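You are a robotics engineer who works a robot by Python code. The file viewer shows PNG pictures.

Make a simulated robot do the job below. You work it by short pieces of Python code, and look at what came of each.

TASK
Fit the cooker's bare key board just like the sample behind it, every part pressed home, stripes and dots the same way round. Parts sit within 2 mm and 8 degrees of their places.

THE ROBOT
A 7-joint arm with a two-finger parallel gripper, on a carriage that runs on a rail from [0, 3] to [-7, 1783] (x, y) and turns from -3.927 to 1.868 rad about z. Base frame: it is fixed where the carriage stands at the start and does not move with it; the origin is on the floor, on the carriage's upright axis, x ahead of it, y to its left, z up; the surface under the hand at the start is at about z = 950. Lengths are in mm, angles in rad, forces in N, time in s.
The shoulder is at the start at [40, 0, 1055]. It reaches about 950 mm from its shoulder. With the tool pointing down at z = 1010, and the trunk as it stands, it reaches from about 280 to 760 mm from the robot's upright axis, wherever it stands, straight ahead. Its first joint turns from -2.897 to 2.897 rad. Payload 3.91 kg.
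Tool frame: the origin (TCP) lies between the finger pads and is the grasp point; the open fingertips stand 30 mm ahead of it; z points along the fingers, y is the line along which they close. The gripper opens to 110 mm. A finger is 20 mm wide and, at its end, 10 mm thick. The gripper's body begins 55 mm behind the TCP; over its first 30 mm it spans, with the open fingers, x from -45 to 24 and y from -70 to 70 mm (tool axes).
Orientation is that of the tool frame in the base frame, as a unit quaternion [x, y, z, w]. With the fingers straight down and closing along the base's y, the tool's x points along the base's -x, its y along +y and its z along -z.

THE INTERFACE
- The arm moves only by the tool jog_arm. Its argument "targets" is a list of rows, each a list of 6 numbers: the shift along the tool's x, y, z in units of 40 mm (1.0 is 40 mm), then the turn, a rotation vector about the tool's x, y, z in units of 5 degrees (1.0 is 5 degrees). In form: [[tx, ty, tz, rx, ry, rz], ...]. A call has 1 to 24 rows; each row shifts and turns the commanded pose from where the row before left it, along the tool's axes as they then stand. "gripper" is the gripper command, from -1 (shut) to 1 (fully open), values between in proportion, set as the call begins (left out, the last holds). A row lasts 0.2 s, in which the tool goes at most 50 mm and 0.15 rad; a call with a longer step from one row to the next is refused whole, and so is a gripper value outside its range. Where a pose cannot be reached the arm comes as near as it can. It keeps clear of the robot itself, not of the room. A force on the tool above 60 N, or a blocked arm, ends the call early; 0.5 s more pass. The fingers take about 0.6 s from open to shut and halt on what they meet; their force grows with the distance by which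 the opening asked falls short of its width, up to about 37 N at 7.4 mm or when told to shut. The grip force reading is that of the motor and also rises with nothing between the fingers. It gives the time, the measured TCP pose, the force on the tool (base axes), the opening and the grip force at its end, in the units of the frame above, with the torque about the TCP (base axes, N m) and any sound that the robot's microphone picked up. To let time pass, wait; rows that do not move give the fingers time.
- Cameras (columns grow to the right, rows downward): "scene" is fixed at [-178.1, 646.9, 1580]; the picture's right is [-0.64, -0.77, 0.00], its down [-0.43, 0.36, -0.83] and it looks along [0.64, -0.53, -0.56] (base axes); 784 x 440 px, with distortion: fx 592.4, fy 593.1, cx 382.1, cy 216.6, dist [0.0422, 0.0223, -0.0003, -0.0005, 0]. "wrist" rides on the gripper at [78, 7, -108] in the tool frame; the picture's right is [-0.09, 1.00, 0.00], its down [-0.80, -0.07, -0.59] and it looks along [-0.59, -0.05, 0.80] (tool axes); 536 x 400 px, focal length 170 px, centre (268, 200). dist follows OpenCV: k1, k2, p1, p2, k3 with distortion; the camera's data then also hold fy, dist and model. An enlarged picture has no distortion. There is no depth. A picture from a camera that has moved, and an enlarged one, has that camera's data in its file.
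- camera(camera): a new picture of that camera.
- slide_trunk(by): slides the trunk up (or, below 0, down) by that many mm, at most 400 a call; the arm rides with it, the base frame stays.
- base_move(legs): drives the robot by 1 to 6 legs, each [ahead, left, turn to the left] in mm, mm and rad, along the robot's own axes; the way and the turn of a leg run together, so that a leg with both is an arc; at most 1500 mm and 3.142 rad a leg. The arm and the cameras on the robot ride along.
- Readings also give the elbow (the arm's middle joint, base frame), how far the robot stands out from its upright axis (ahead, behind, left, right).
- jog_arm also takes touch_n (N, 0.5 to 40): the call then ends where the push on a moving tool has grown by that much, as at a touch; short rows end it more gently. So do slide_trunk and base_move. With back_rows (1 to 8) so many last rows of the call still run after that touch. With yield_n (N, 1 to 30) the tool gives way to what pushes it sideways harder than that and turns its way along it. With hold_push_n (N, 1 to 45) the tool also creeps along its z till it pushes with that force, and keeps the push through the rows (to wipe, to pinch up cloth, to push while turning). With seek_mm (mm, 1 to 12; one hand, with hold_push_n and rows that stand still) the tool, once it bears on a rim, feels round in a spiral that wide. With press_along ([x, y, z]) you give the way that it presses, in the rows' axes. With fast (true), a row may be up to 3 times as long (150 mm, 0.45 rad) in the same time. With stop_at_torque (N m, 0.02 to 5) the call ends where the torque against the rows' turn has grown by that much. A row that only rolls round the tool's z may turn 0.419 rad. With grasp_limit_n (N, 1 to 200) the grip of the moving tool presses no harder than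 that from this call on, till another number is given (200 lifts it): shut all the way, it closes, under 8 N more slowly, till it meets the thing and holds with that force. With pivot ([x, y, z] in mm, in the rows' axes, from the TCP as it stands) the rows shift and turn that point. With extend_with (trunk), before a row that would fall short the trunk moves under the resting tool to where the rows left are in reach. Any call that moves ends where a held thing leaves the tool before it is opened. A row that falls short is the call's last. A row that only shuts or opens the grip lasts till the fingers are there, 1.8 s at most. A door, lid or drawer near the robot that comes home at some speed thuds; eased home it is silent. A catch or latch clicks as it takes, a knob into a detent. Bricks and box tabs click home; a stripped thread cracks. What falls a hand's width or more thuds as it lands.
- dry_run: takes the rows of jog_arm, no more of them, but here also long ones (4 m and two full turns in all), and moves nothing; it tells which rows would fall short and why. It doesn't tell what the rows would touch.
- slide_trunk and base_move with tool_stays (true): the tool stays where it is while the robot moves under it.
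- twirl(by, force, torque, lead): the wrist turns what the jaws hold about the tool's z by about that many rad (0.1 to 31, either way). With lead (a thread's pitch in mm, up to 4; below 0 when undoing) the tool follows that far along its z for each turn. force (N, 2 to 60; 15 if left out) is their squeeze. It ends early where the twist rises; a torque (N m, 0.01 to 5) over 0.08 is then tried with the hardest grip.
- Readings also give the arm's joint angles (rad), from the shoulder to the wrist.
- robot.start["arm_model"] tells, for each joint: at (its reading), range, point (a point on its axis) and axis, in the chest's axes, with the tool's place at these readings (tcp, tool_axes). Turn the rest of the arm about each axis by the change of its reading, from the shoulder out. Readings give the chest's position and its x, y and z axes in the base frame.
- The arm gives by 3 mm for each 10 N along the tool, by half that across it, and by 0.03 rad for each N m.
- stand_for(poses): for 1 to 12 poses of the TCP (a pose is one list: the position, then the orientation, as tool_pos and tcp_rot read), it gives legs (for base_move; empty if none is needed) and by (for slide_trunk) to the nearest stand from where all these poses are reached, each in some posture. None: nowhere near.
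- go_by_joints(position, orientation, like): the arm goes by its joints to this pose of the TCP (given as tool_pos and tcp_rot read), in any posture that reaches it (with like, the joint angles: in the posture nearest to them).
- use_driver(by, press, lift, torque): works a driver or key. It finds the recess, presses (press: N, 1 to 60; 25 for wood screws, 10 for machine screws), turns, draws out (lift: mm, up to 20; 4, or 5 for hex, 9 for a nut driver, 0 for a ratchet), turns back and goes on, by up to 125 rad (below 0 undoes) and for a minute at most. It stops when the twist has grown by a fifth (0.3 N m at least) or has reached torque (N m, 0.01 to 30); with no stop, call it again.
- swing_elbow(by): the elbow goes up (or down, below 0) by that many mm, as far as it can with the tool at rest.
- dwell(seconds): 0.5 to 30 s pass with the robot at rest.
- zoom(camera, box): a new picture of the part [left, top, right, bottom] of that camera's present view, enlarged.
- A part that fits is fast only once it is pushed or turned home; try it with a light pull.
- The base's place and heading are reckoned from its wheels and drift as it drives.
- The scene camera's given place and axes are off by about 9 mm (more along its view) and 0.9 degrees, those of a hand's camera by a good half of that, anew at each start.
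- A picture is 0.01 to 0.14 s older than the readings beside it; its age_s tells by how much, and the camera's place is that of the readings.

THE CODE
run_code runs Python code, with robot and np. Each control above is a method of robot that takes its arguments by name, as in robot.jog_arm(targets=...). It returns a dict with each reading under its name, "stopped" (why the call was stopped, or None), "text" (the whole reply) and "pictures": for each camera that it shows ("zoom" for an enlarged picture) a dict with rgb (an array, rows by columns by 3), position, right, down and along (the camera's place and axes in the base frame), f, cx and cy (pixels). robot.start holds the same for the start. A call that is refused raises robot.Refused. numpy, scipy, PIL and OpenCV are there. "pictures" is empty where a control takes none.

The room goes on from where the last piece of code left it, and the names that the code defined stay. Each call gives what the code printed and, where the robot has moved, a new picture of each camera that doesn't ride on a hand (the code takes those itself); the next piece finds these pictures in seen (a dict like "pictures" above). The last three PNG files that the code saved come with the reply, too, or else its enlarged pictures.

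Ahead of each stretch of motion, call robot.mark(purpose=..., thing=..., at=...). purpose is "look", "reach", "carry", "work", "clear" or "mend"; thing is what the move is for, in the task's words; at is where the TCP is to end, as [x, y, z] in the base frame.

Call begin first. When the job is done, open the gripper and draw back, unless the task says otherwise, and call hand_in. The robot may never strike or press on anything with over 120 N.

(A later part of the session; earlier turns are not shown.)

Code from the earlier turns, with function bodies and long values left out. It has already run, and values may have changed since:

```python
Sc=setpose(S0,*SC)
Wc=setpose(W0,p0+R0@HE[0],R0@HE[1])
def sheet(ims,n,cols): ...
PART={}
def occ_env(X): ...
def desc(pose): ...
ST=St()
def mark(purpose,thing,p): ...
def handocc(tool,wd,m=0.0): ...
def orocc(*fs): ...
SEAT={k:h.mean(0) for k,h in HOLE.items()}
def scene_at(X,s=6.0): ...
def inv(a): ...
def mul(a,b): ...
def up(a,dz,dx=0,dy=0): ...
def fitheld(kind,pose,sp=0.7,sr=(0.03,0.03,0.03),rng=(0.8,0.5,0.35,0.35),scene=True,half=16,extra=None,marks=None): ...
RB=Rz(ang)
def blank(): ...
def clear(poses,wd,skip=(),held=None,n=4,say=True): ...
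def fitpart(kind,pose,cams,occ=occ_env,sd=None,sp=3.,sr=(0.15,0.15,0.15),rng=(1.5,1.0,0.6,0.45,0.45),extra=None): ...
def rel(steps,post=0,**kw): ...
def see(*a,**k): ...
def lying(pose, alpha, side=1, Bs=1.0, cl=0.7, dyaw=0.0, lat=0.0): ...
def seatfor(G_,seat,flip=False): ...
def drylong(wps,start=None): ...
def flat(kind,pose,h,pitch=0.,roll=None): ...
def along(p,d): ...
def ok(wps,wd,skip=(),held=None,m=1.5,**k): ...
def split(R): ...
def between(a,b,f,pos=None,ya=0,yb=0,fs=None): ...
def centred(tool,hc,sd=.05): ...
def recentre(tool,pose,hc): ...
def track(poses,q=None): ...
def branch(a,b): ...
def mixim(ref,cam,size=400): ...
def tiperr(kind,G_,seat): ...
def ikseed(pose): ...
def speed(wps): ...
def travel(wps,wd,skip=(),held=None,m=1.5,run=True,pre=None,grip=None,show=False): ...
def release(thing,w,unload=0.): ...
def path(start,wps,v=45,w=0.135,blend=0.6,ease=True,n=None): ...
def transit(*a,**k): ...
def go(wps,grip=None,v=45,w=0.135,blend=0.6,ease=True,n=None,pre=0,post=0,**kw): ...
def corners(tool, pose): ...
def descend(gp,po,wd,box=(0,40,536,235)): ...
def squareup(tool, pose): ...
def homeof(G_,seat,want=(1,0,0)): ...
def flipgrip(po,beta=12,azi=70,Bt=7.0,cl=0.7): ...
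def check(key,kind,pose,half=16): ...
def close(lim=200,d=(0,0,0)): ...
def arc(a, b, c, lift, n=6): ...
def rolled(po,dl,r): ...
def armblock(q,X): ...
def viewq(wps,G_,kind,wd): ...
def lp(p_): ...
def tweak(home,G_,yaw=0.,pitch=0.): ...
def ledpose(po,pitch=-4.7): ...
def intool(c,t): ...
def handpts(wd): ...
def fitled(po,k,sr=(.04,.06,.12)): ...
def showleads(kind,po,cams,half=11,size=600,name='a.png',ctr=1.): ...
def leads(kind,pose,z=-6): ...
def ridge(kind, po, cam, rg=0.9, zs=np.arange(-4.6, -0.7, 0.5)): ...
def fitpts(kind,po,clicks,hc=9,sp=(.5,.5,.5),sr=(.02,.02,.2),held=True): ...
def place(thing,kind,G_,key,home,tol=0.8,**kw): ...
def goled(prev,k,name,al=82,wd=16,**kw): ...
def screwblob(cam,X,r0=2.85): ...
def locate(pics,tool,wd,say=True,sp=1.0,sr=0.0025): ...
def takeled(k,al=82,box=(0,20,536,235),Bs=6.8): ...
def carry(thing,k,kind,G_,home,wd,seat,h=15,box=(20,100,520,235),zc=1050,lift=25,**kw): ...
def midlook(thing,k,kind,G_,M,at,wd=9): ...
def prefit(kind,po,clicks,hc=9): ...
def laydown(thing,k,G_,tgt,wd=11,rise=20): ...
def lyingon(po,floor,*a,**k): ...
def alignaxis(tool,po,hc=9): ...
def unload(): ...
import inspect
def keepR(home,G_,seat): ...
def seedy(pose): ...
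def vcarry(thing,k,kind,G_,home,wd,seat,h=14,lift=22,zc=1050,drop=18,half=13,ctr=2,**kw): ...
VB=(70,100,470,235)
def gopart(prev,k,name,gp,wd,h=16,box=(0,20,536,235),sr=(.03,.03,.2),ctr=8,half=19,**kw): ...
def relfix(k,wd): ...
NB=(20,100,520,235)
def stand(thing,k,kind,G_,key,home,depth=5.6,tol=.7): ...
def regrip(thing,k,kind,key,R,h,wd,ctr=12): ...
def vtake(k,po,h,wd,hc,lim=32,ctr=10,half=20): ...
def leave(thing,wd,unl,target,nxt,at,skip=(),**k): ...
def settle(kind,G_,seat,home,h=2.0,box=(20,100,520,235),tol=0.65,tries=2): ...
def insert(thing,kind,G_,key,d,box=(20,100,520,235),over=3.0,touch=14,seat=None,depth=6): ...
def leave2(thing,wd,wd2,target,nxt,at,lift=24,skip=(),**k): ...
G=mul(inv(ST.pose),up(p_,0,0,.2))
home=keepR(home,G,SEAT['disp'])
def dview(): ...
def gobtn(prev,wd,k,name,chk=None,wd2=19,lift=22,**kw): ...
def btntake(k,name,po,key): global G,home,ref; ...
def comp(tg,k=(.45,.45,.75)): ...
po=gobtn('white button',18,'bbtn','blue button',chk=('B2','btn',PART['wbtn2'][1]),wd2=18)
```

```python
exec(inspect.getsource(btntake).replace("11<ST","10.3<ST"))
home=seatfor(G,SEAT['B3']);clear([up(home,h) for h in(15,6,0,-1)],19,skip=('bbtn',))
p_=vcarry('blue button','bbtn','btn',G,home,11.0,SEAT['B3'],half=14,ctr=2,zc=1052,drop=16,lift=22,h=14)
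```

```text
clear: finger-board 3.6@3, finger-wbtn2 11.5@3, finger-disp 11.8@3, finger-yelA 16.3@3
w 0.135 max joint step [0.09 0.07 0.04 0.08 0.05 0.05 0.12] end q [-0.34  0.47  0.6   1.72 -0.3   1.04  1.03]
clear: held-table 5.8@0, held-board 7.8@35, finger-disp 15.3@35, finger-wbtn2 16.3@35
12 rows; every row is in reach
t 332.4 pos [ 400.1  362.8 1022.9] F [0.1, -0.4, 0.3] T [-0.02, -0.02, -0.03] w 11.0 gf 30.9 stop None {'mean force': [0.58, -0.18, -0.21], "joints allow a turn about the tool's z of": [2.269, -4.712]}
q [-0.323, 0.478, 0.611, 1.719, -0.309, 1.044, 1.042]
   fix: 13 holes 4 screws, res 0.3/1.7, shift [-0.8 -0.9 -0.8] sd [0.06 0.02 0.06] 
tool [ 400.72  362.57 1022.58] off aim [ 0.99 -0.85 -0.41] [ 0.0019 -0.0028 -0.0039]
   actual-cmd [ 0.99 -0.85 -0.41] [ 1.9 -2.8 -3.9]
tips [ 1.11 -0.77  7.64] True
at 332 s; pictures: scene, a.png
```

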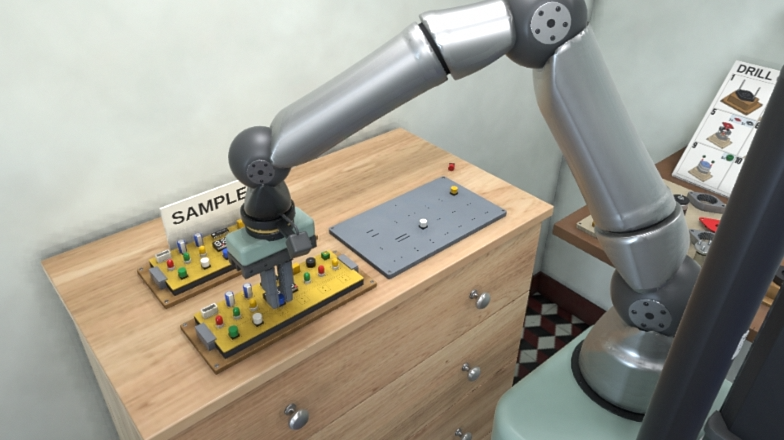

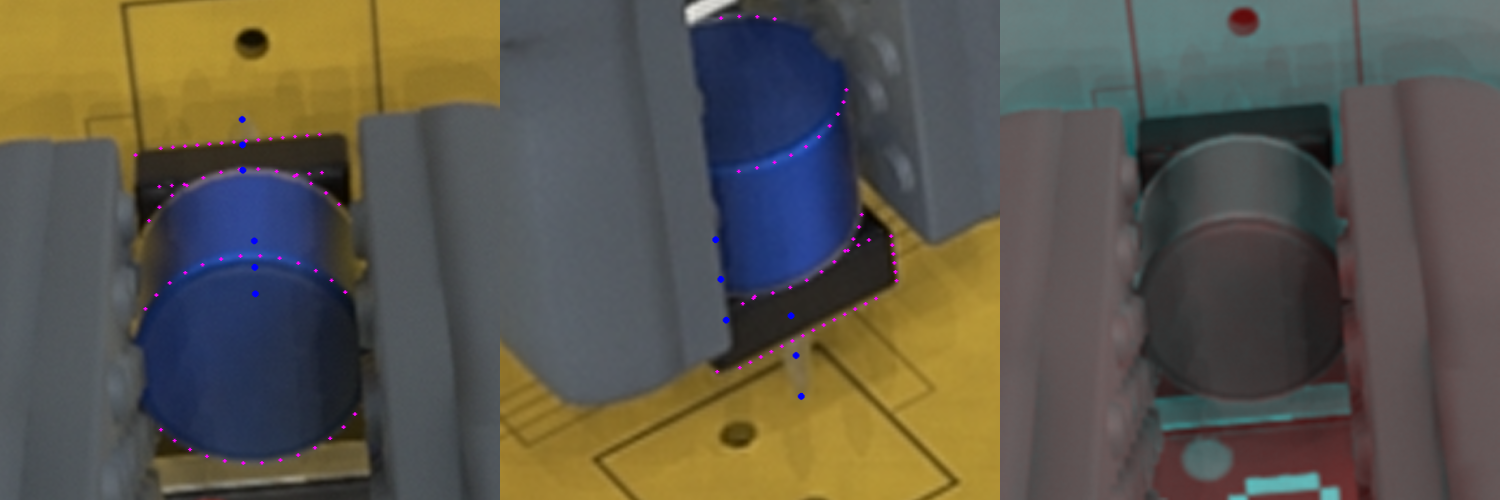

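```python
ref=ST.cams[1]
r,p_=place('blue button','btn',G,'B3',home,over=3.8,box=VB,tol=.75)
```

```text
t 333.2 pos [ 399.8  364.5 1016.9] F [0.4, -0.2, 0.3] T [0.02, 0.02, 0.02] w 11.0 gf 31.3 stop None {'mean force': [-0.36, -0.4, -0.66], "joints allow a turn about the tool's z of": [2.269, -4.712]}
   fix: 10 holes 2 screws, res 0.3/1.0, shift [-0.2 -1.3 -0.6] sd [0.06 0.03 0.07] 
   actual-cmd [ 0.56 -0.25  0.01] [ 2.9 -3.4 -5.3]
  tips off [0.21 0.22 2.37]
t 335.0 pos [ 399.8  362.8 1009.2] F [0.3, -2.2, 10.1] T [-0.05, -0.05, -0.01] w 11.0 gf 31.9 stop None {'mean force': [1.22, -1.63, 8.7], "joints allow a turn about the tool's z of": [2.269, -4.712], 'heard': 'snap'}
   fix: 10 holes 3 screws, res 0.3/2.0, shift [-0.6 -1.1  0.1] sd [0.06 0.02 0.06] 
   actual-cmd [ 0.32 -0.28  3.57] [ 1.2 -7.1  1.9]
  seat off [-0.05 -0.02 -0.24] at [399.29 363.31 974.1 ] yaw 0.4 tilt [-0.3 -0. ] snap
at 335 s; pictures: scene, a.png
```

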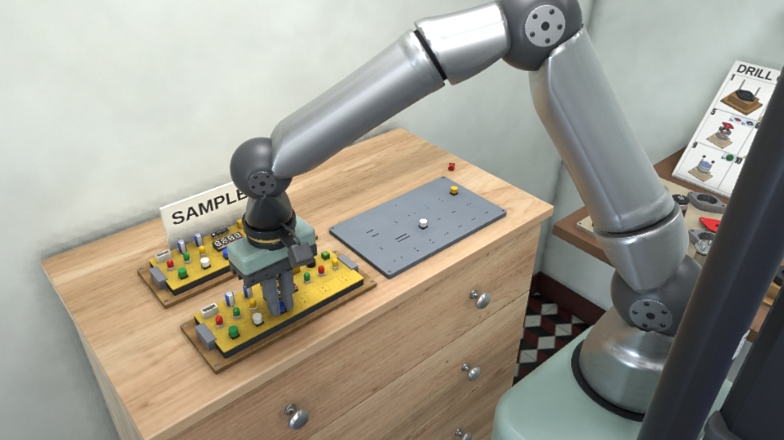

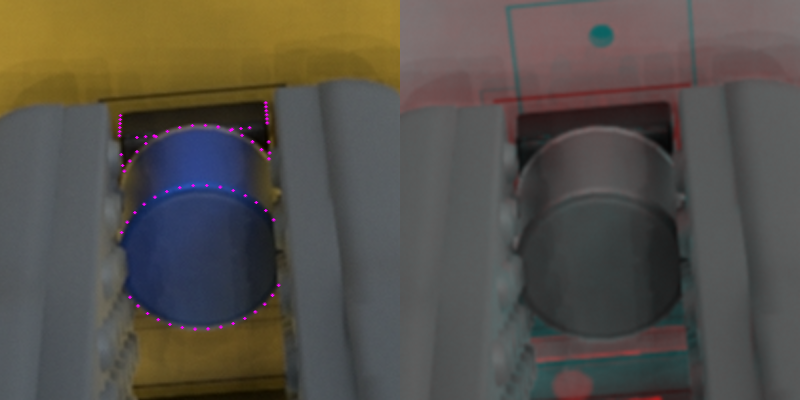

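```python
PART['bbtn']=['btn',(SEAT['B3'].copy(),RB)];ST.done.append('B3')
po=gobtn('blue button',18,'wbtn1','white button',chk=('B3','btn',PART['bbtn'][1]),wd2=18)
```

```text
w 0.135 max joint step [0.08 0.06 0.03 0.06 0.03 0.05 0.11] end q [ 0.32  0.2   0.48  2.11 -0.12  0.86  0.22]
clear: finger-bbtn 2.6@0, finger-wbtn1 4.8@35, finger-board 6.6@0, finger-wbtn2 12.0@0
12 rows; every row is in reach
t 335.7 pos [ 399.   362.9 1008.6] F [0.2, -0.3, 0.5] T [-0.02, 0.0, 0.0] w 18.2 gf 0.1 stop None {'mean force': [-0.45, -0.18, 0.22], "joints allow a turn about the tool's z of": [2.269, -4.712]}
t 338.6 pos [ 438.5   47.6 1007.8] F [0.0, -0.2, -0.5] T [-0.01, -0.01, -0.04] w 18.2 gf 0.1 stop None {'mean force': [0.19, 0.27, 0.14], "joints allow a turn about the tool's z of": [2.967, -4.189]}
q [0.304, 0.202, 0.469, 2.11, -0.124, 0.855, 0.218]
   fix: 23 holes 2 screws, res 0.3/3.9, shift [-0.4 -0.7 -0.6] sd [0.02 0.02 0.02] 
tool [ 438.23   48.41 1007.23] off aim [ 0.77  1.82 -1.13] [-0.0015  0.0006  0.0043]
   actual-cmd [ 0.77  1.82 -1.13] [-1.5  0.6  4.3]
at [437.42  46.67 960.59] yaw 0.0 tilt [-0.  0.] [-0.04  0.08  0.14]
B3 seated [-0.1  -0.06 -0.23] at [399.23 363.27 974.11] yaw -0.8 tilt [-0.1 -0. ]
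at 339 s; pictures: scene, a.png
```

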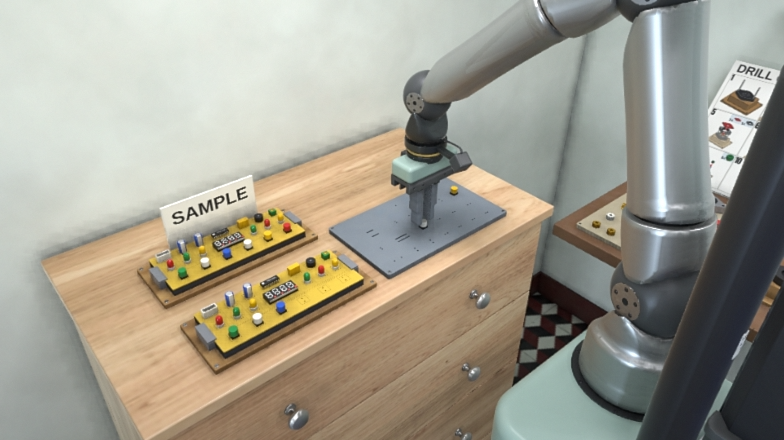

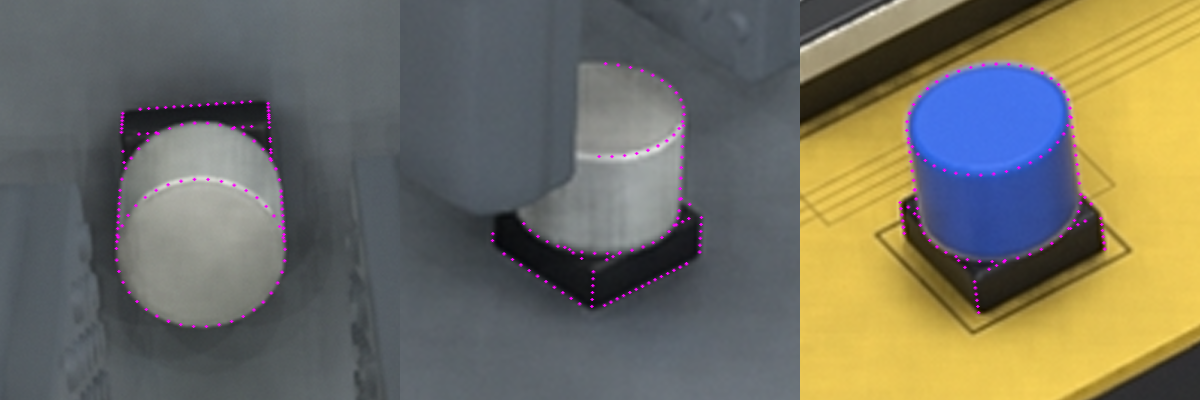

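```python
p_=btntake('wbtn1','white button',po,'B4')
```

```text
t 339.7 pos [437.2  46.2 994.1] F [0.4, -0.1, -0.2] T [0.02, -0.02, -0.03] w 18.2 gf 0.1 stop None {'mean force': [0.1, 0.02, 0.13], "joints allow a turn about the tool's z of": [2.967, -4.189]}
   fix: 22 holes 1 screws, res 0.4/2.5, shift [-1.  -1.3 -0.5] sd [0.02 0.02 0.02] 
   actual-cmd [ 0.47  0.71 -1.14] [-2.1  0.5  5.7]
part in tool [ 0.11  0.16 34.6 ]
t 340.4 pos [437.5  46.5 995.3] F [-0.4, -0.6, 0.0] T [-0.04, -0.02, 0.02] w 11.5 gf 31.2 stop None {'mean force': [-0.16, 0.13, -0.08], "joints allow a turn about the tool's z of": [2.967, -4.189]}
   fix: 23 holes 1 screws, res 0.4/2.0, shift [-0.6 -0.7 -0.4] sd [0.02 0.02 0.02] 
   actual-cmd [ 0.44  0.67 -1.09] [-2.3  0.6 -1. ]
btn at [437.39  46.53 960.71] yaw 0.2 tilt [0.3 0. ] moved [-0.02  0.02  0.11] [-0.   0.3  0.1] 0.001 [62, 44]
[-0.02 -0.13  0.12]
[ 0.11  0.08 34.54] [-0.1  0.3 -0.3]
clear: finger-board 3.5@3, finger-bbtn 11.5@3, finger-disp 11.9@2, finger-grnB 16.7@2
w 0.135 max joint step [0.09 0.06 0.04 0.06 0.05 0.05 0.12] end q [-0.24  0.41  0.63  1.82 -0.29  1.    0.98]
clear: held-table 6.5@0, held-board 7.7@32, finger-disp 15.4@32, finger-bbtn 16.1@32
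11 rows; every row is in reach
t 343.1 pos [ 397.8  329.2 1022.8] F [0.3, -0.3, -0.5] T [0.04, -0.02, 0.0] w 11.5 gf 31.7 stop None {'mean force': [0.41, -0.05, 0.06], "joints allow a turn about the tool's z of": [2.269, -4.712]}
q [-0.239, 0.414, 0.634, 1.815, -0.29, 1.0, 0.993]
   fix: 12 holes 4 screws, res 0.4/1.3, shift [-0.3 -1.5 -1.1] sd [0.06 0.02 0.06] 
tool [ 398.47  328.41 1023.06] off aim [-1.    3.02  0.13] [ 0.0031 -0.0018 -0.0038]
   actual-cmd [-1.    3.02  0.13] [ 3.1 -1.8 -3.8]
tips [-0.93  3.15  8.18] True
at 343 s; pictures: scene, a.png
```

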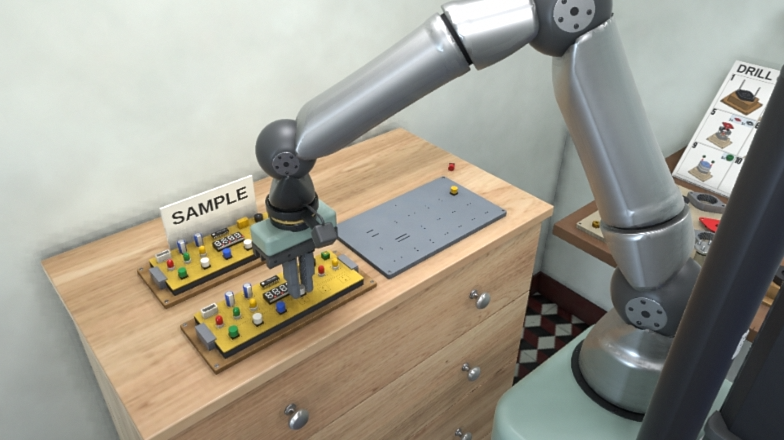

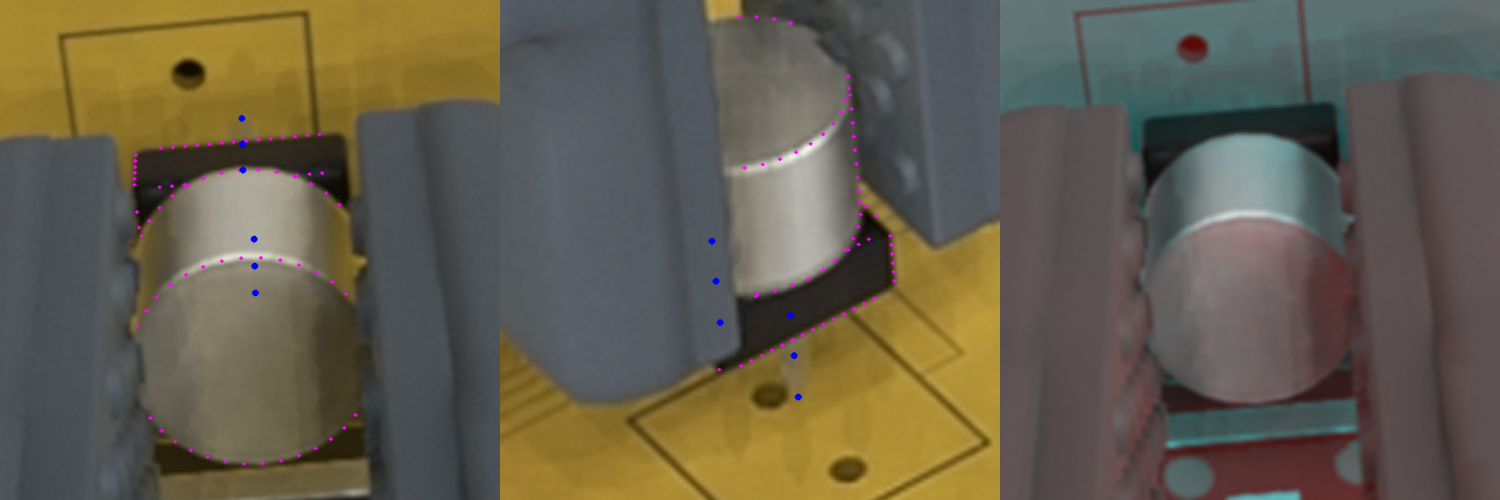

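```python
ref=ST.cams[1]
r,p_=place('white button','btn',G,'B4',home,over=3.8,box=VB,tol=.75)
```

```text
t 344.0 pos [ 401.7  325.8 1017.4] F [-0.2, 0.5, -0.5] T [0.0, 0.04, 0.0] w 11.5 gf 31.8 stop None {'mean force': [-0.26, -0.1, -0.14], "joints allow a turn about the tool's z of": [2.269, -4.712]}
   fix: 9 holes 3 screws, res 0.3/1.6, shift [-0.7 -1.5 -1.1] sd [0.06 0.03 0.05] 
   actual-cmd [0.63 0.12 0.07] [ 3.8 -0.6  3.2]
  tips off [ 1.07 -1.13  2.03]
t 344.7 pos [ 399.1  324.  1016.1] F [-0.5, 0.3, 0.2] T [0.01, -0.01, 0.01] w 11.5 gf 31.2 stop None {'mean force': [0.61, -0.25, 0.03], "joints allow a turn about the tool's z of": [2.269, -4.712]}
   fix: 9 holes 3 screws, res 0.3/1.8, shift [-0.3 -1.6 -0.1] sd [0.06 0.03 0.06] 
   actual-cmd [0.42 0.01 0.66] [ 3.9 -1.   3.5]
  tips off [ 0.13 -0.45  2.09]
t 346.5 pos [ 400.   325.6 1008.6] F [1.0, -1.4, 9.2] T [-0.09, -0.06, -0.03] w 11.5 gf 31.6 stop None {'mean force': [1.36, -1.96, 8.92], "joints allow a turn about the tool's z of": [2.269, -4.712], 'heard': 'snap'}
   fix: 10 holes 3 screws, res 0.3/0.8, shift [-0.7 -1.5 -0. ] sd [0.05 0.02 0.05] 
   actual-cmd [0.06 0.21 4.43] [ 3.3 -4.7  3.5]
  seat off [-0.18 -0.02 -0.03] at [399.33 325.42 974.31] yaw 0.5 tilt [-0.2 -0.1] snap
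at 347 s; pictures: scene, a.png
```

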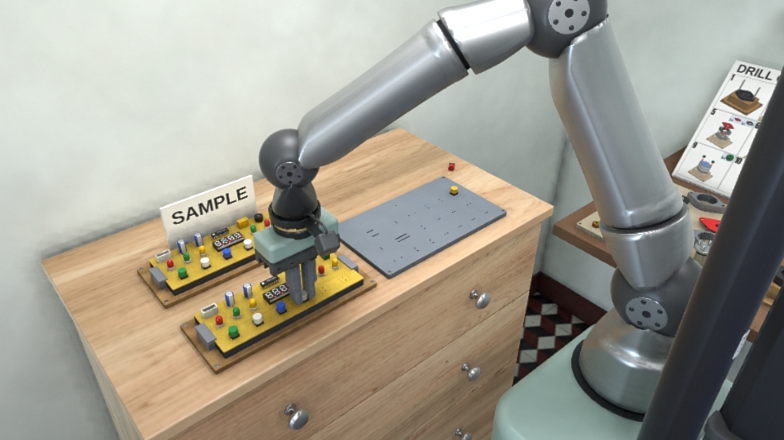

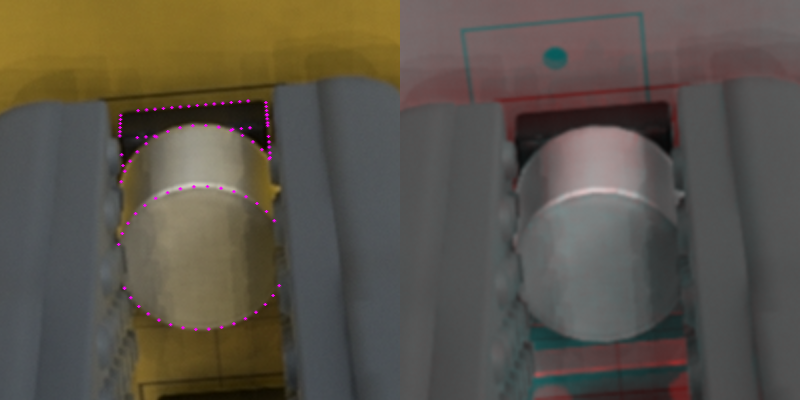

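```python
PART['wbtn1']=['btn',(SEAT['B4'].copy(),RB)];ST.done.append('B4')
po=gobtn('white button',18,'ybtn','yellow button',chk=('B4','btn',PART['wbtn1'][1]),wd2=18)
```

```text
w 0.135 max joint step [0.09 0.05 0.03 0.04 0.03 0.03 0.11] end q [ 0.51  0.31  0.4   1.96 -0.15  0.9  -0.02]
clear: finger-wbtn1 1.9@0, finger-ybtn 4.8@41, finger-board 6.0@0, finger-disp 12.3@0
14 rows; every row is in reach
t 347.2 pos [ 398.3  324.2 1010.4] F [0.0, -0.3, 0.0] T [0.0, 0.03, 0.0] w 18.2 gf 0.1 stop None {'mean force': [-0.25, -0.12, -0.24], "joints allow a turn about the tool's z of": [2.269, -4.712]}
t 350.5 pos [ 481.7  -76.8 1009.9] F [-0.2, -0.2, 0.0] T [0.0, 0.0, 0.01] w 18.2 gf 0.0 stop None {'mean force': [0.14, -0.3, -0.01], "joints allow a turn about the tool's z of": [3.316, -3.84]}
q [0.506, 0.304, 0.393, 1.958, -0.148, 0.904, -0.026]
   fix: 16 holes 0 screws, res 0.2/1.1, shift [-0.6 -0.3 -0.8] sd [0.04 0.02 0.06] 
tool [ 481.59  -76.   1009.49] off aim [-0.26 -0.19  1.13] [-0.0017 -0.0011  0.005 ]
   actual-cmd [-0.26 -0.19  1.13] [-1.7 -1.1  5. ]
at [481.86 -75.79 960.59] yaw 0.2 tilt [ 0. -0.] [0.02 0.02 0.13]
B4 seated [-0.03 -0.17 -0.03] at [399.49 325.27 974.31] yaw -0.6 tilt [-1.4  0.4]
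at 351 s; pictures: scene, a.png
```

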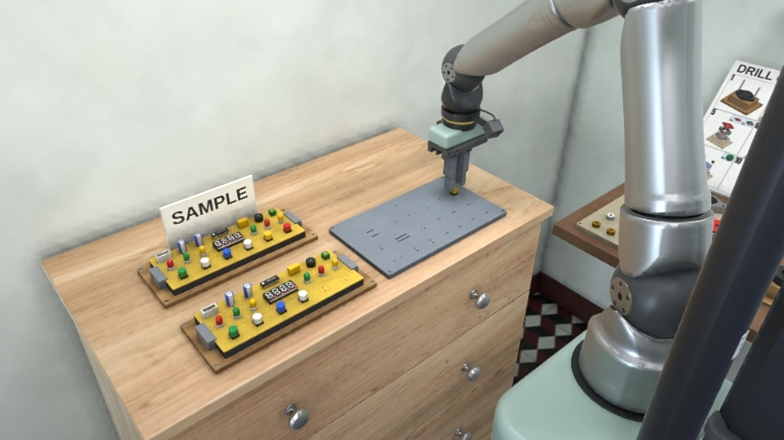

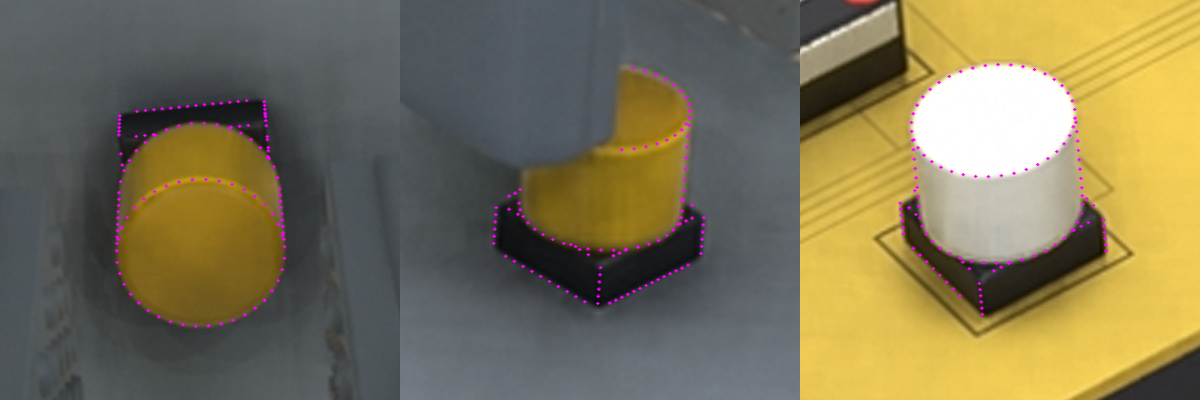

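```python
p_=btntake('ybtn','yellow button',po,'B5')
```

```text
t 351.6 pos [480.5 -76.  996.9] F [1.2, 0.3, 0.2] T [-0.05, 0.01, 0.0] w 18.2 gf 0.0 stop None {'mean force': [0.06, -0.01, -0.48], "joints allow a turn about the tool's z of": [3.316, -3.84]}
   fix: 16 holes 0 screws, res 0.2/1.1, shift [-1.  -0.8 -1. ] sd [0.03 0.02 0.05] 
   actual-cmd [0.01 0.2  0.52] [-2.8 -0.4 -2. ]
part in tool [ 0.13 -0.21 34.57]
t 352.3 pos [482.  -75.5 995.2] F [0.0, 1.0, 0.3] T [0.0, 0.02, 0.0] w 11.3 gf 31.2 stop None {'mean force': [0.02, 0.08, 0.38], "joints allow a turn about the tool's z of": [3.316, -3.84]}
   fix: 16 holes 0 screws, res 0.2/1.2, shift [-1.  -0.8 -0.9] sd [0.03 0.02 0.06] 
   actual-cmd [0.02 0.15 0.66] [-3.1 -0.8 -2.2]
btn at [481.92 -75.62 960.74] yaw 0.5 tilt [-0.1  0. ] moved [ 0.06 -0.06  0.15] [-0.  -0.1  0.4] 0.003 [58, 45]
[0.06 0.17 0.15]
[ 0.08  0.02 34.56] [-0.1 -0.1 -0.6]
clear: finger-board 3.6@3, finger-wbtn1 11.5@3, finger-grnB 15.1@3, finger-redA 15.3@3
w 0.135 max joint step [0.09 0.05 0.04 0.03 0.04 0.03 0.12] end q [-0.14  0.35  0.64  1.9  -0.25  0.97  0.91]
clear: held-table 4.9@0, held-board 7.7@38, finger-table 15.7@0, finger-wbtn1 16.2@38
13 rows; every row is in reach
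t 355.4 pos [ 400.5  287.7 1020.1] F [0.5, 0.1, 0.1] T [-0.01, 0.04, -0.02] w 11.3 gf 31.4 stop None {'mean force': [0.07, -0.11, -0.43], "joints allow a turn about the tool's z of": [2.269, -4.538]}
q [-0.145, 0.358, 0.639, 1.899, -0.26, 0.972, 0.908]
   fix: 11 holes 3 screws, res 0.2/0.7, shift [-0.7 -0.8 -0.2] sd [0.07 0.02 0.1 ] 
tool [ 400.33  287.25 1021.08] off aim [ 0.54 -0.27 -1.87] [-0.0033  0.0005  0.0015]
   actual-cmd [ 0.54 -0.27 -1.87] [-3.3  0.5  1.5]
tips [ 0.53 -0.4   6.19] True
at 355 s; pictures: scene, a.png
```

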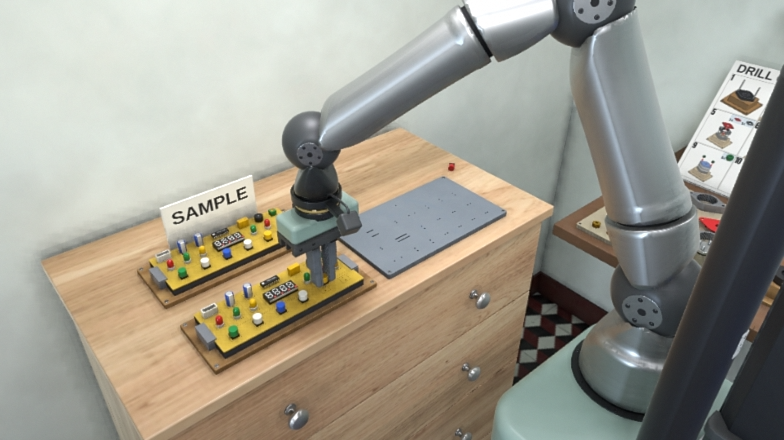

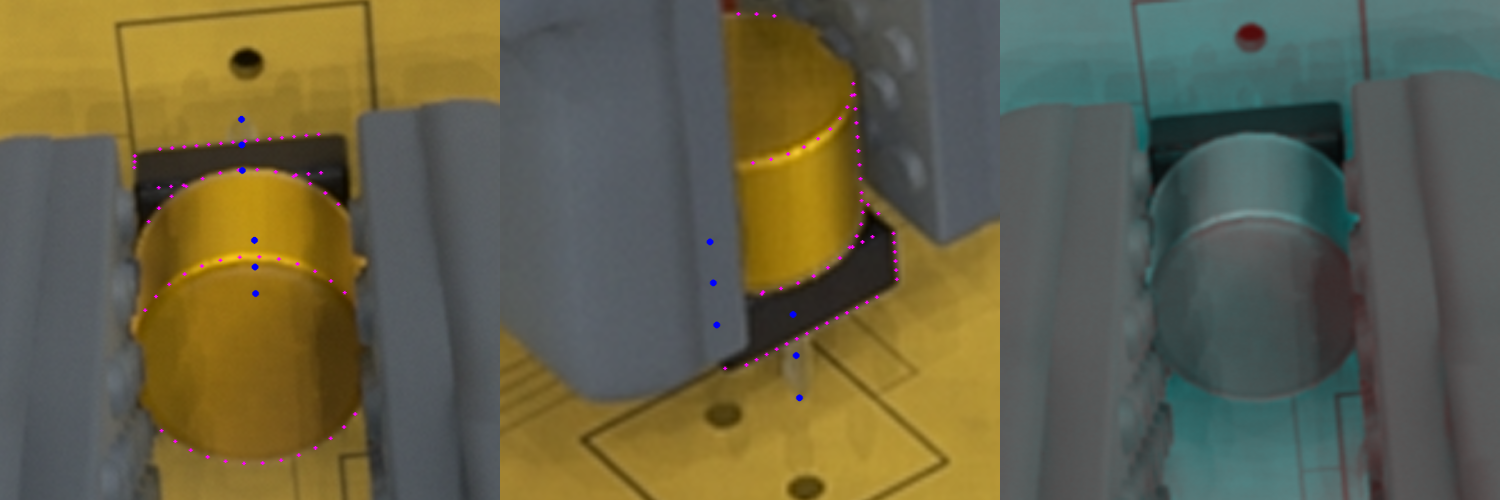

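```python
ref=ST.cams[1]
r,p_=place('yellow button','btn',G,'B5',home,over=3.8,box=VB,tol=.75)
if r and r.get('heard'):
    PART['ybtn']=['btn',(SEAT['B5'].copy(),RB)];ST.done.append('B5')
    po=PART['rbtn'][1]
    for al,Bs in((76,1.5),(76,3),(78,2),(80,2),(80,4.8),(78,4.8),(82,4.8)):
        gp=lying(po,al,Bs=Bs,cl=0.5);G_=mul(inv(gp),po);h0=homeof(G_,SEAT['B6'],(0,1,0));print(al,Bs,corners(gp,po),h0[1][:,2].round(2),seedy(h0).round(2));clear([up(h0,-1)],18,skip=('rbtn',),n=4)
```

```text
t 356.1 pos [ 399.6  287.  1017.7] F [-1.1, -0.5, 0.0] T [0.0, -0.03, 0.02] w 11.3 gf 30.9 stop None {'mean force': [0.4, 0.32, 0.21], "joints allow a turn about the tool's z of": [2.269, -4.538]}
   fix: 6 holes 2 screws, res 0.4/0.6, shift [-0.8 -1.6 -0.3] sd [0.15 0.04 0.26] 
   actual-cmd [-0.15  0.   -1.32] [-5.   1.5  1.9]
  tips off [-0.44 -0.03  2.13]
t 357.9 pos [ 399.2  288.1 1008.5] F [-0.5, -1.0, 7.1] T [-0.05, 0.02, 0.02] w 11.3 gf 31.4 stop None {'mean force': [-0.39, -0.93, 7.25], "joints allow a turn about the tool's z of": [2.269, -4.712], 'heard': 'snap'}
   fix: 8 holes 2 screws, res 0.1/0.9, shift [ 0.  -1.2  0.1] sd [0.13 0.03 0.21] 
   actual-cmd [-0.14 -0.03  2.35] [-5.6 -0.2  3.2]
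  seat off [-0.11 -0.04 -0.13] at [399.56 287.44 974.21] yaw 0.4 tilt [-0.   0.2] snap
76 1.5 s [20.91  1.5 ] height [0.5  5.75] lateral 0.00 [ 0.    0.97 -0.24] [0.46 0.57 0.59 2.34 1.45 1.03 0.35]
clear: finger-board 0.6@0, body-tray 2.1@0, finger-clampR 3.2@0, finger-yelB 6.0@0
76 3 s [22.41  3.  ] height [0.5  5.75] lateral 0.00 [ 0.    0.97 -0.24] [0.46 0.57 0.59 2.34 1.45 1.03 0.35]
clear: finger-board 2.1@0, body-tray 3.6@0, finger-clampR 4.6@0, finger-yelB 6.0@0
78 2 s [21.56  2.  ] height [0.5  5.07] lateral -0.00 [ 0.    0.98 -0.21] [0.46 0.6  0.59 2.34 1.46 1.05 0.32]
clear: body-tray -0.7@0, finger-board 1.1@0, finger-clampR 3.2@0, finger-yelB 6.0@0
80 2 s [21.7  2. ] height [0.5  4.39] lateral 0.00 [ 0.    0.98 -0.17] [0.46 0.62 0.59 2.33 1.47 1.08 0.29]
clear: body-tray -4.1@0, finger-board 1.1@0, finger-clampR 2.5@0, body-table 5.9@0
80 4.8 s [24.5  4.8] height [0.5  4.39] lateral 0.00 [ 0.    0.98 -0.17] [0.47 0.61 0.59 2.34 1.47 1.08 0.3 ]
clear: body-tray -1.3@0, finger-board 3.9@0, finger-clampR 5.3@0, finger-yelB 6.0@0
78 4.8 s [24.36  4.8 ] height [0.5  5.07] lateral 0.00 [ 0.    0.98 -0.21] [0.46 0.59 0.59 2.34 1.46 1.06 0.33]
clear: body-tray 2.1@0, finger-board 3.8@0, finger-clampR 5.8@0, finger-yelB 6.0@0
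82 4.8 s [24.61  4.8 ] height [0.5  3.71] lateral 0.00 [ 0.    0.99 -0.14] [0.47 0.64 0.59 2.33 1.47 1.1  0.28]
clear: body-tray -4.5@0, finger-board 3.9@0, finger-clampR 4.5@0, body-table 5.4@0
at 358 s; pictures: scene, a.png
```

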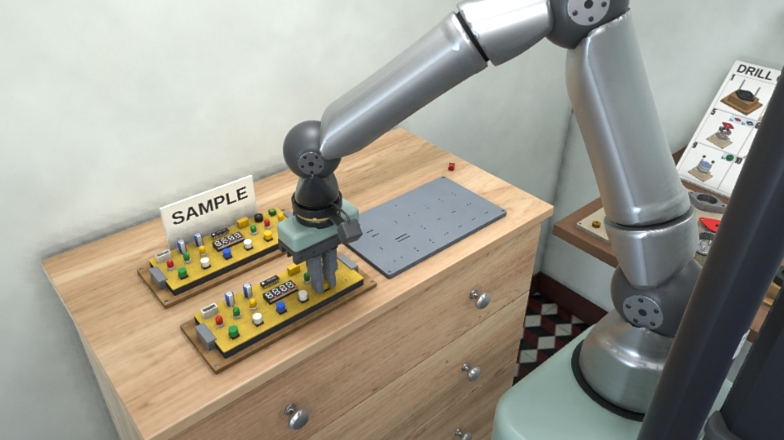

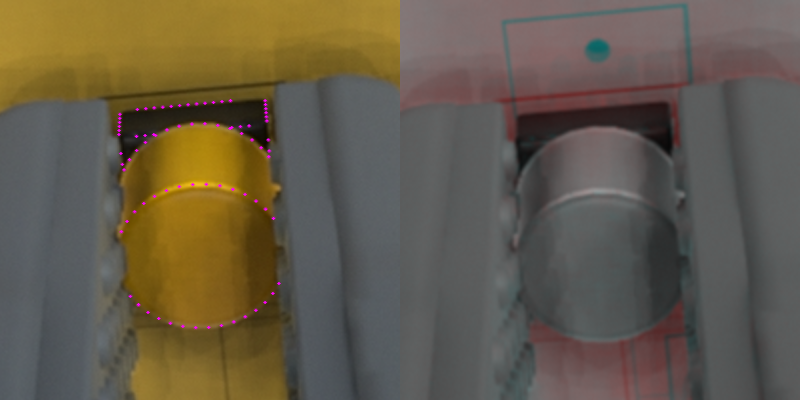

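```python
gp=lying(PART['rbtn'][1],75.5,Bs=2.8,cl=0.5)
ims=gopart('yellow button','rbtn','red button',gp,18,lift=22,zc=1050,ctr=6,half=15,sr=(.03,.03,.06))
if ims:
    ims.append(check('B5','btn',PART['ybtn'][1]));sheet(ims,'a.png',3)
else: blank()
```

```text
w 0.135 max joint step [0.07 0.05 0.05 0.04 0.03 0.03 0.04] end q [ 0.34  0.41  0.18  1.83 -0.39  0.74  1.  ]
clear: finger-ybtn 2.4@0, finger-board 7.5@0, finger-rbtn 9.0@44, finger-wbtn1 11.9@0
15 rows; every row is in reach
t 358.6 pos [ 399.8  287.7 1008.6] F [0.4, 0.2, -0.1] T [0.0, 0.01, 0.02] w 18.3 gf 0.1 stop None {'mean force': [0.24, 0.25, -0.21], "joints allow a turn about the tool's z of": [2.269, -4.712]}
t 362.1 pos [ 558.1 -138.6  998.1] F [0.8, 0.0, 0.0] T [0.0, 0.01, 0.02] w 18.3 gf 0.0 stop None {'mean force': [0.39, -0.15, -0.39], "joints allow a turn about the tool's z of": [3.142, -4.538]}
q [0.325, 0.417, 0.162, 1.826, -0.375, 0.735, 0.993]
   fix: 0 holes 0 screws, res 9.0/9.0, shift [0. 0. 0.] sd [1. 1. 1.] DOUBTFUL
tool [ 557.39 -139.54  997.47] off aim [ 1.58  1.38 -1.22] [0.0021 0.0036 0.0071]
   actual-cmd [ 1.58  1.38 -1.22] [2.1 3.6 7.1]
at [ 568.44 -157.57  956.77] top-azimuth 127.4 pitch -0.9 roll(y up) 89.5 [ 0.23 -0.27 -0.15]
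B5 seated [ 0.03 -0.2  -0.08] at [399.7  287.27 974.26] yaw -0.4 tilt [-0.8  0.5]
at 362 s; pictures: scene, a.png
```

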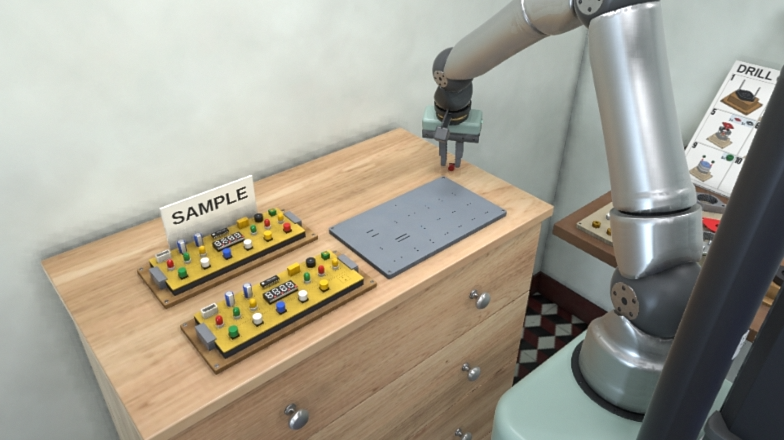

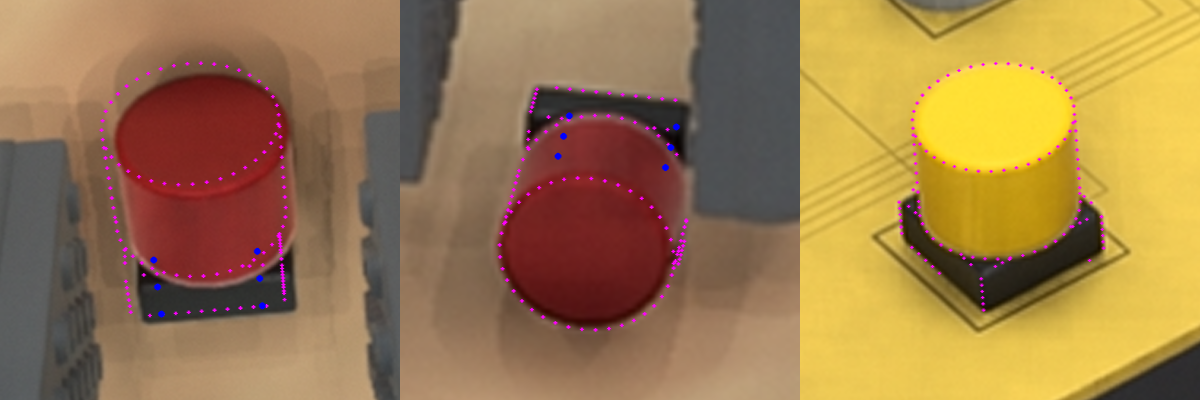

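```python
po=PART['rbtn'][1]
see(box=(0,0,536,160),near=po[0]+po[1]@[0,0,6])
relfix('rbtn',18.3);print('err now',(ST.pose[0]-ST.cmd[0]).round(2))
tg=comp(gp,k=(.6,.6,.75));go([up(tg,7),tg],v=8,post=2,touch_n=3);ST.aim=gp
see(box=(0,0,536,235),near=po[0]+po[1]@[0,0,6],say=False);relfix('rbtn',18.3);print(corners(ST.pose,po))
showleads('btn',po,[ST.cams[1],scene_at(po[0])],half=16,ctr=6,size=500)
```

```text
fix: 0 holes 1 screws, res 0.0/0.1, shift [-0.6  0.4 -0.4] sd [0.34 0.39 0.87] DOUBTFUL
tool [ 556.8  -139.15  997.09] off aim [ 0.99  1.77 -1.6 ] [0.0021 0.0036 0.0072]
   actual-cmd [ 0.99  1.77 -1.6 ] [2.1 3.6 7.2]
 part as the hand sees it [0.7  0.07 0.  ] (0.0046709790351071746, [117])
err now [ 0.29  1.69 -1.6 ]
t 363.5 pos [ 554.6 -140.9  982.1] F [-0.3, 0.5, 0.9] T [0.03, 0.02, -0.02] w 18.3 gf 0.1 stop None {'mean force': [-0.24, -0.16, -0.08], "joints allow a turn about the tool's z of": [3.142, -4.538]}
   fix: 0 holes 1 screws, res 0.0/0.0, shift [-0.4  0.2 -0.3] sd [0.37 0.42 0.84] DOUBTFUL
   actual-cmd [ 0.34  1.83 -0.68] [-1.6 -0.6  2.5]
 part as the hand sees it [ 0.7   0.06 -0.  ] (0.004640930978215516, [114])
s [22.97  3.62] height [1.02 6.5 ] lateral -0.04
at 364 s; pictures: scene, a.png
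```

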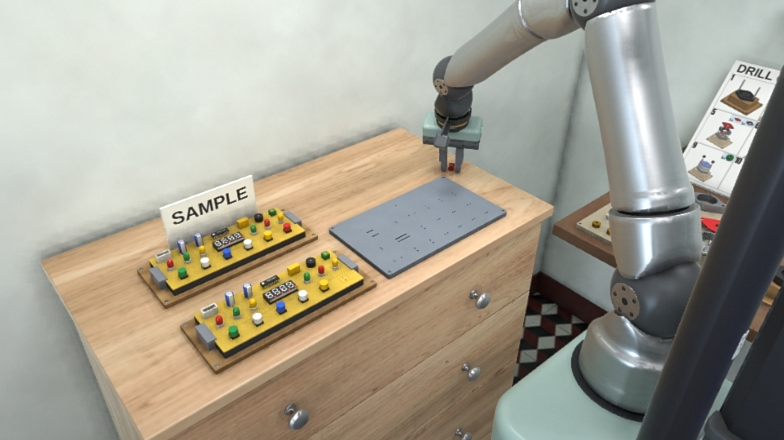

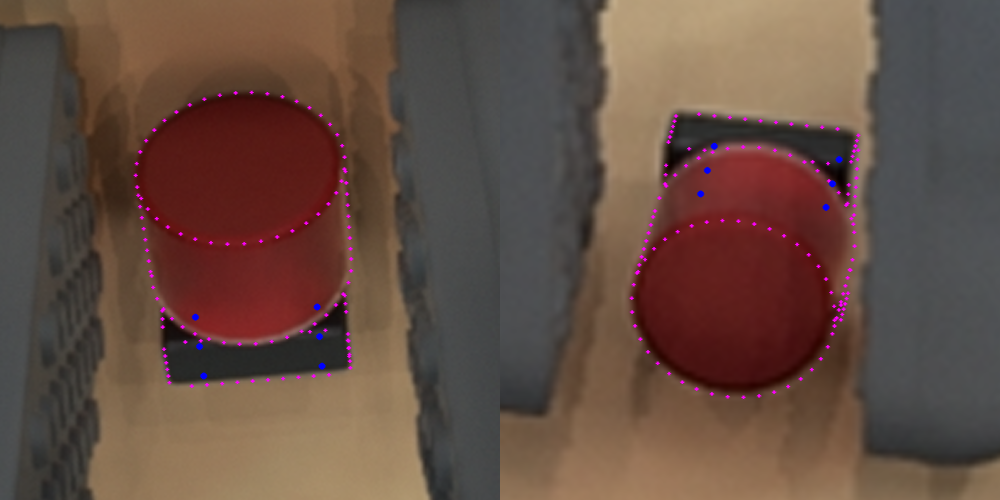

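```python
ims=showleads('btn',po,[Wc,Sc],half=16,ctr=3,size=500,name=None)
dv=gp[0]-ST.pose[0];print(dv.round(2))
rel([(.6*dv[0],.6*dv[1],-.8)],post=1)
close(33);ps=ST.pose
see(box=(0,0,536,235),near=po[0]+po[1]@[0,0,6],say=False);print(ST.r['ft_force'])
oc=orocc(occ_env,handocc(ST.pose,ST.r['gripper_width'],.5))
_,p2,_,e=fitpart('btn',recentre(ST.pose,up(po,.2),9),[ST.cams[1]],oc,sp=(1,1,.4),sr=(.02,.02,.03),rng=(1.2,.8,.5,.4),extra=centred(ST.pose,9,.1));print(desc(p2),e,corners(ST.pose,p2))
G=mul(inv(ST.pose),p2);print(G[0].round(2),G[1].round(3));ref=ST.cams[1]
sheet(ims+showleads('btn',p2,[ST.cams[1],scene_at(po[0])],half=16,ctr=6,size=500,name=None),'a.png',2)
```

```text
[ 0.52 -0.76 -0.52]
t 364.0 pos [ 557.  -140.2  983.3] F [-0.3, -0.2, 0.5] T [-0.01, 0.0, 0.03] w 18.3 gf 0.2 stop None {"joints allow a turn about the tool's z of": [3.142, -4.538]}
t 364.8 pos [ 557.8 -140.8  981.3] F [-0.5, 0.9, 0.7] T [0.0, 0.01, 0.0] w 11.3 gf 30.5 stop None {'mean force': [-0.18, -0.06, 0.19], "joints allow a turn about the tool's z of": [3.142, -4.538]}
   fix: 0 holes 0 screws, res 9.0/9.0, shift [0. 0. 0.] sd [1. 1. 1.] DOUBTFUL
   actual-cmd [ 0.98  1.33 -0.09] [-1.5  0.1  2. ]
[-0.5, 0.9, 0.7]
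at [ 569.61 -157.84  957.27] top-azimuth 127.1 pitch -0.1 roll(y up) 91.2 (0.007292895362294976, [54]) s [22.46  3.21] height [0.8  6.28] lateral 0.00
[-13.2   0.   30.5] [[ 0.005 -0.272  0.962]
 [-1.    -0.022 -0.001]
 [ 0.021 -0.962 -0.272]]
at 365 s; pictures: scene, a.png
```

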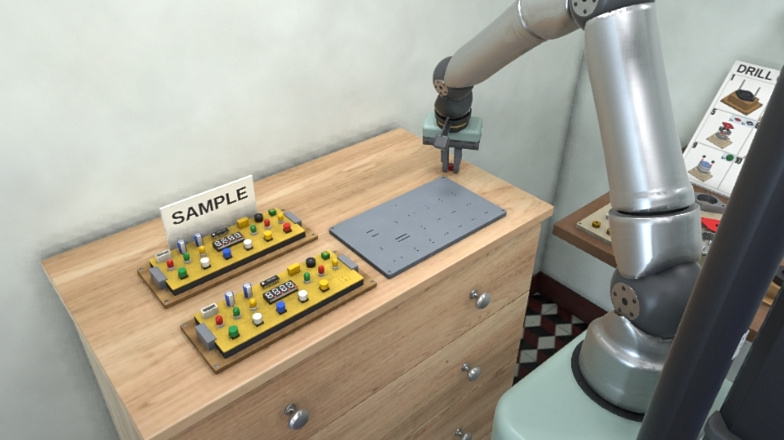

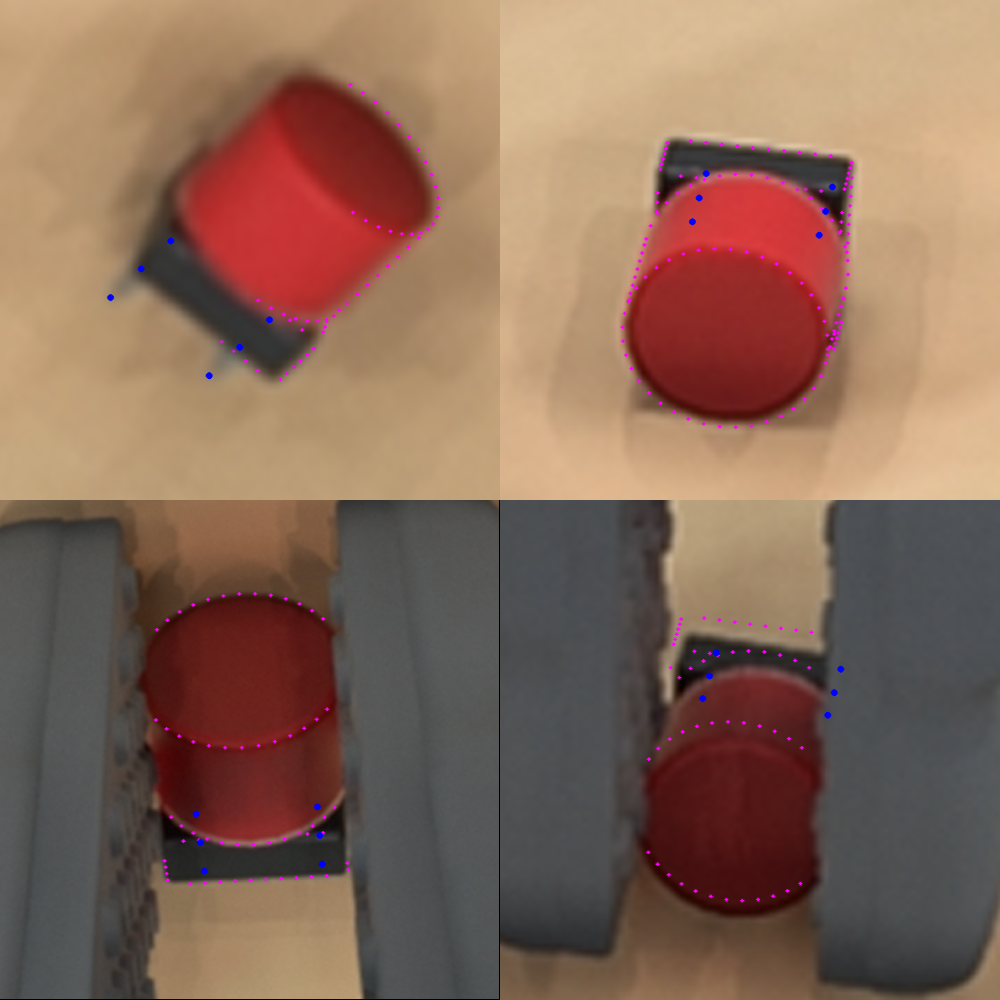

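```python
home=homeof(G,SEAT['B6'],(0,1,0));qb=seedy(home);print(home[0].round(1),home[1][:,2].round(3),qb.round(2));clear([up(home,-1)],18,skip=('rbtn',))
wps=transit(ST.cmd,up(home,16),zc=1050,lift=25,drop=20,qb=qb);mark('carry','red button',home[0])
print(drylong(wps+[up(home,-3)]))
if travel(wps,11.3,skip=('rbtn',),held=('btn',G),m=1.5):
    see(box=NB,near=mul(ST.pose,G)[0]+[0,0,5]);p_=mul(ST.pose,G);print('tips',tiperr('btn',G,SEAT['B6']).round(2),ST.good)
    p3=fitheld('btn',p_,sp=(.5,.5,.5),sr=(.02,.02,.03),extra=centred(ST.pose,9,.1),half=16);print(corners(ST.pose,p3))
    sheet(showleads('btn',p3,ST.fc,half=15,ctr=3,size=600,name=None)+[mixim(ref,ST.cams[1],600)],'a.png',3)
else: blank()
```

```text
[400.5 223.8 995.4] [-0.025  0.962 -0.272] [0.45 0.55 0.59 2.32 1.4  1.02 0.4 ]
clear: finger-board 2.3@0, finger-clampR 5.5@0, finger-yelB 5.8@0, body-tray 6.8@0
every row is in reach
w 0.135 max joint step [0.03 0.05 0.05 0.09 0.18 0.1  0.11] end q [0.52 0.53 0.67 2.32 1.37 1.   0.46]
clear: held-table 3.1@0, finger-table 3.6@0, held-board 9.8@50, finger-yelB 12.0@50
17 rows; every row is in reach
t 368.6 pos [ 400.4  224.3 1010.4] F [0.6, 0.0, 0.1] T [0.0, 0.02, 0.0] w 11.3 gf 30.1 stop None {'mean force': [0.08, 0.62, -0.06], "joints allow a turn about the tool's z of": [2.443, -5.76]}
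q [0.529, 0.541, 0.689, 2.313, 1.37, 0.99, 0.452]
   fix: 2 holes 2 screws, res 0.3/1.0, shift [-1.1 -0.4 -0.8] sd [0.09 0.35 0.58] 
tool [ 400.51  225.22 1009.14] off aim [ 0.    1.42 -2.26] [ 0.0024 -0.0016  0.0005]
   actual-cmd [ 0.    1.42 -2.26] [ 2.4 -1.6  0.5]
tips [0.03 1.49 7.85] True
btn at [400.13 250.35 989.12] yaw 177.9 tilt [-1.4  0.2] moved [ 0.28 -0.66  0.93] [-0.3 -1.3 -2.3] 0.013 [52, 84]
s [21.57  2.3 ] height [60.06 40.81] lateral 0.15
at 369 s; pictures: scene, a.png
```

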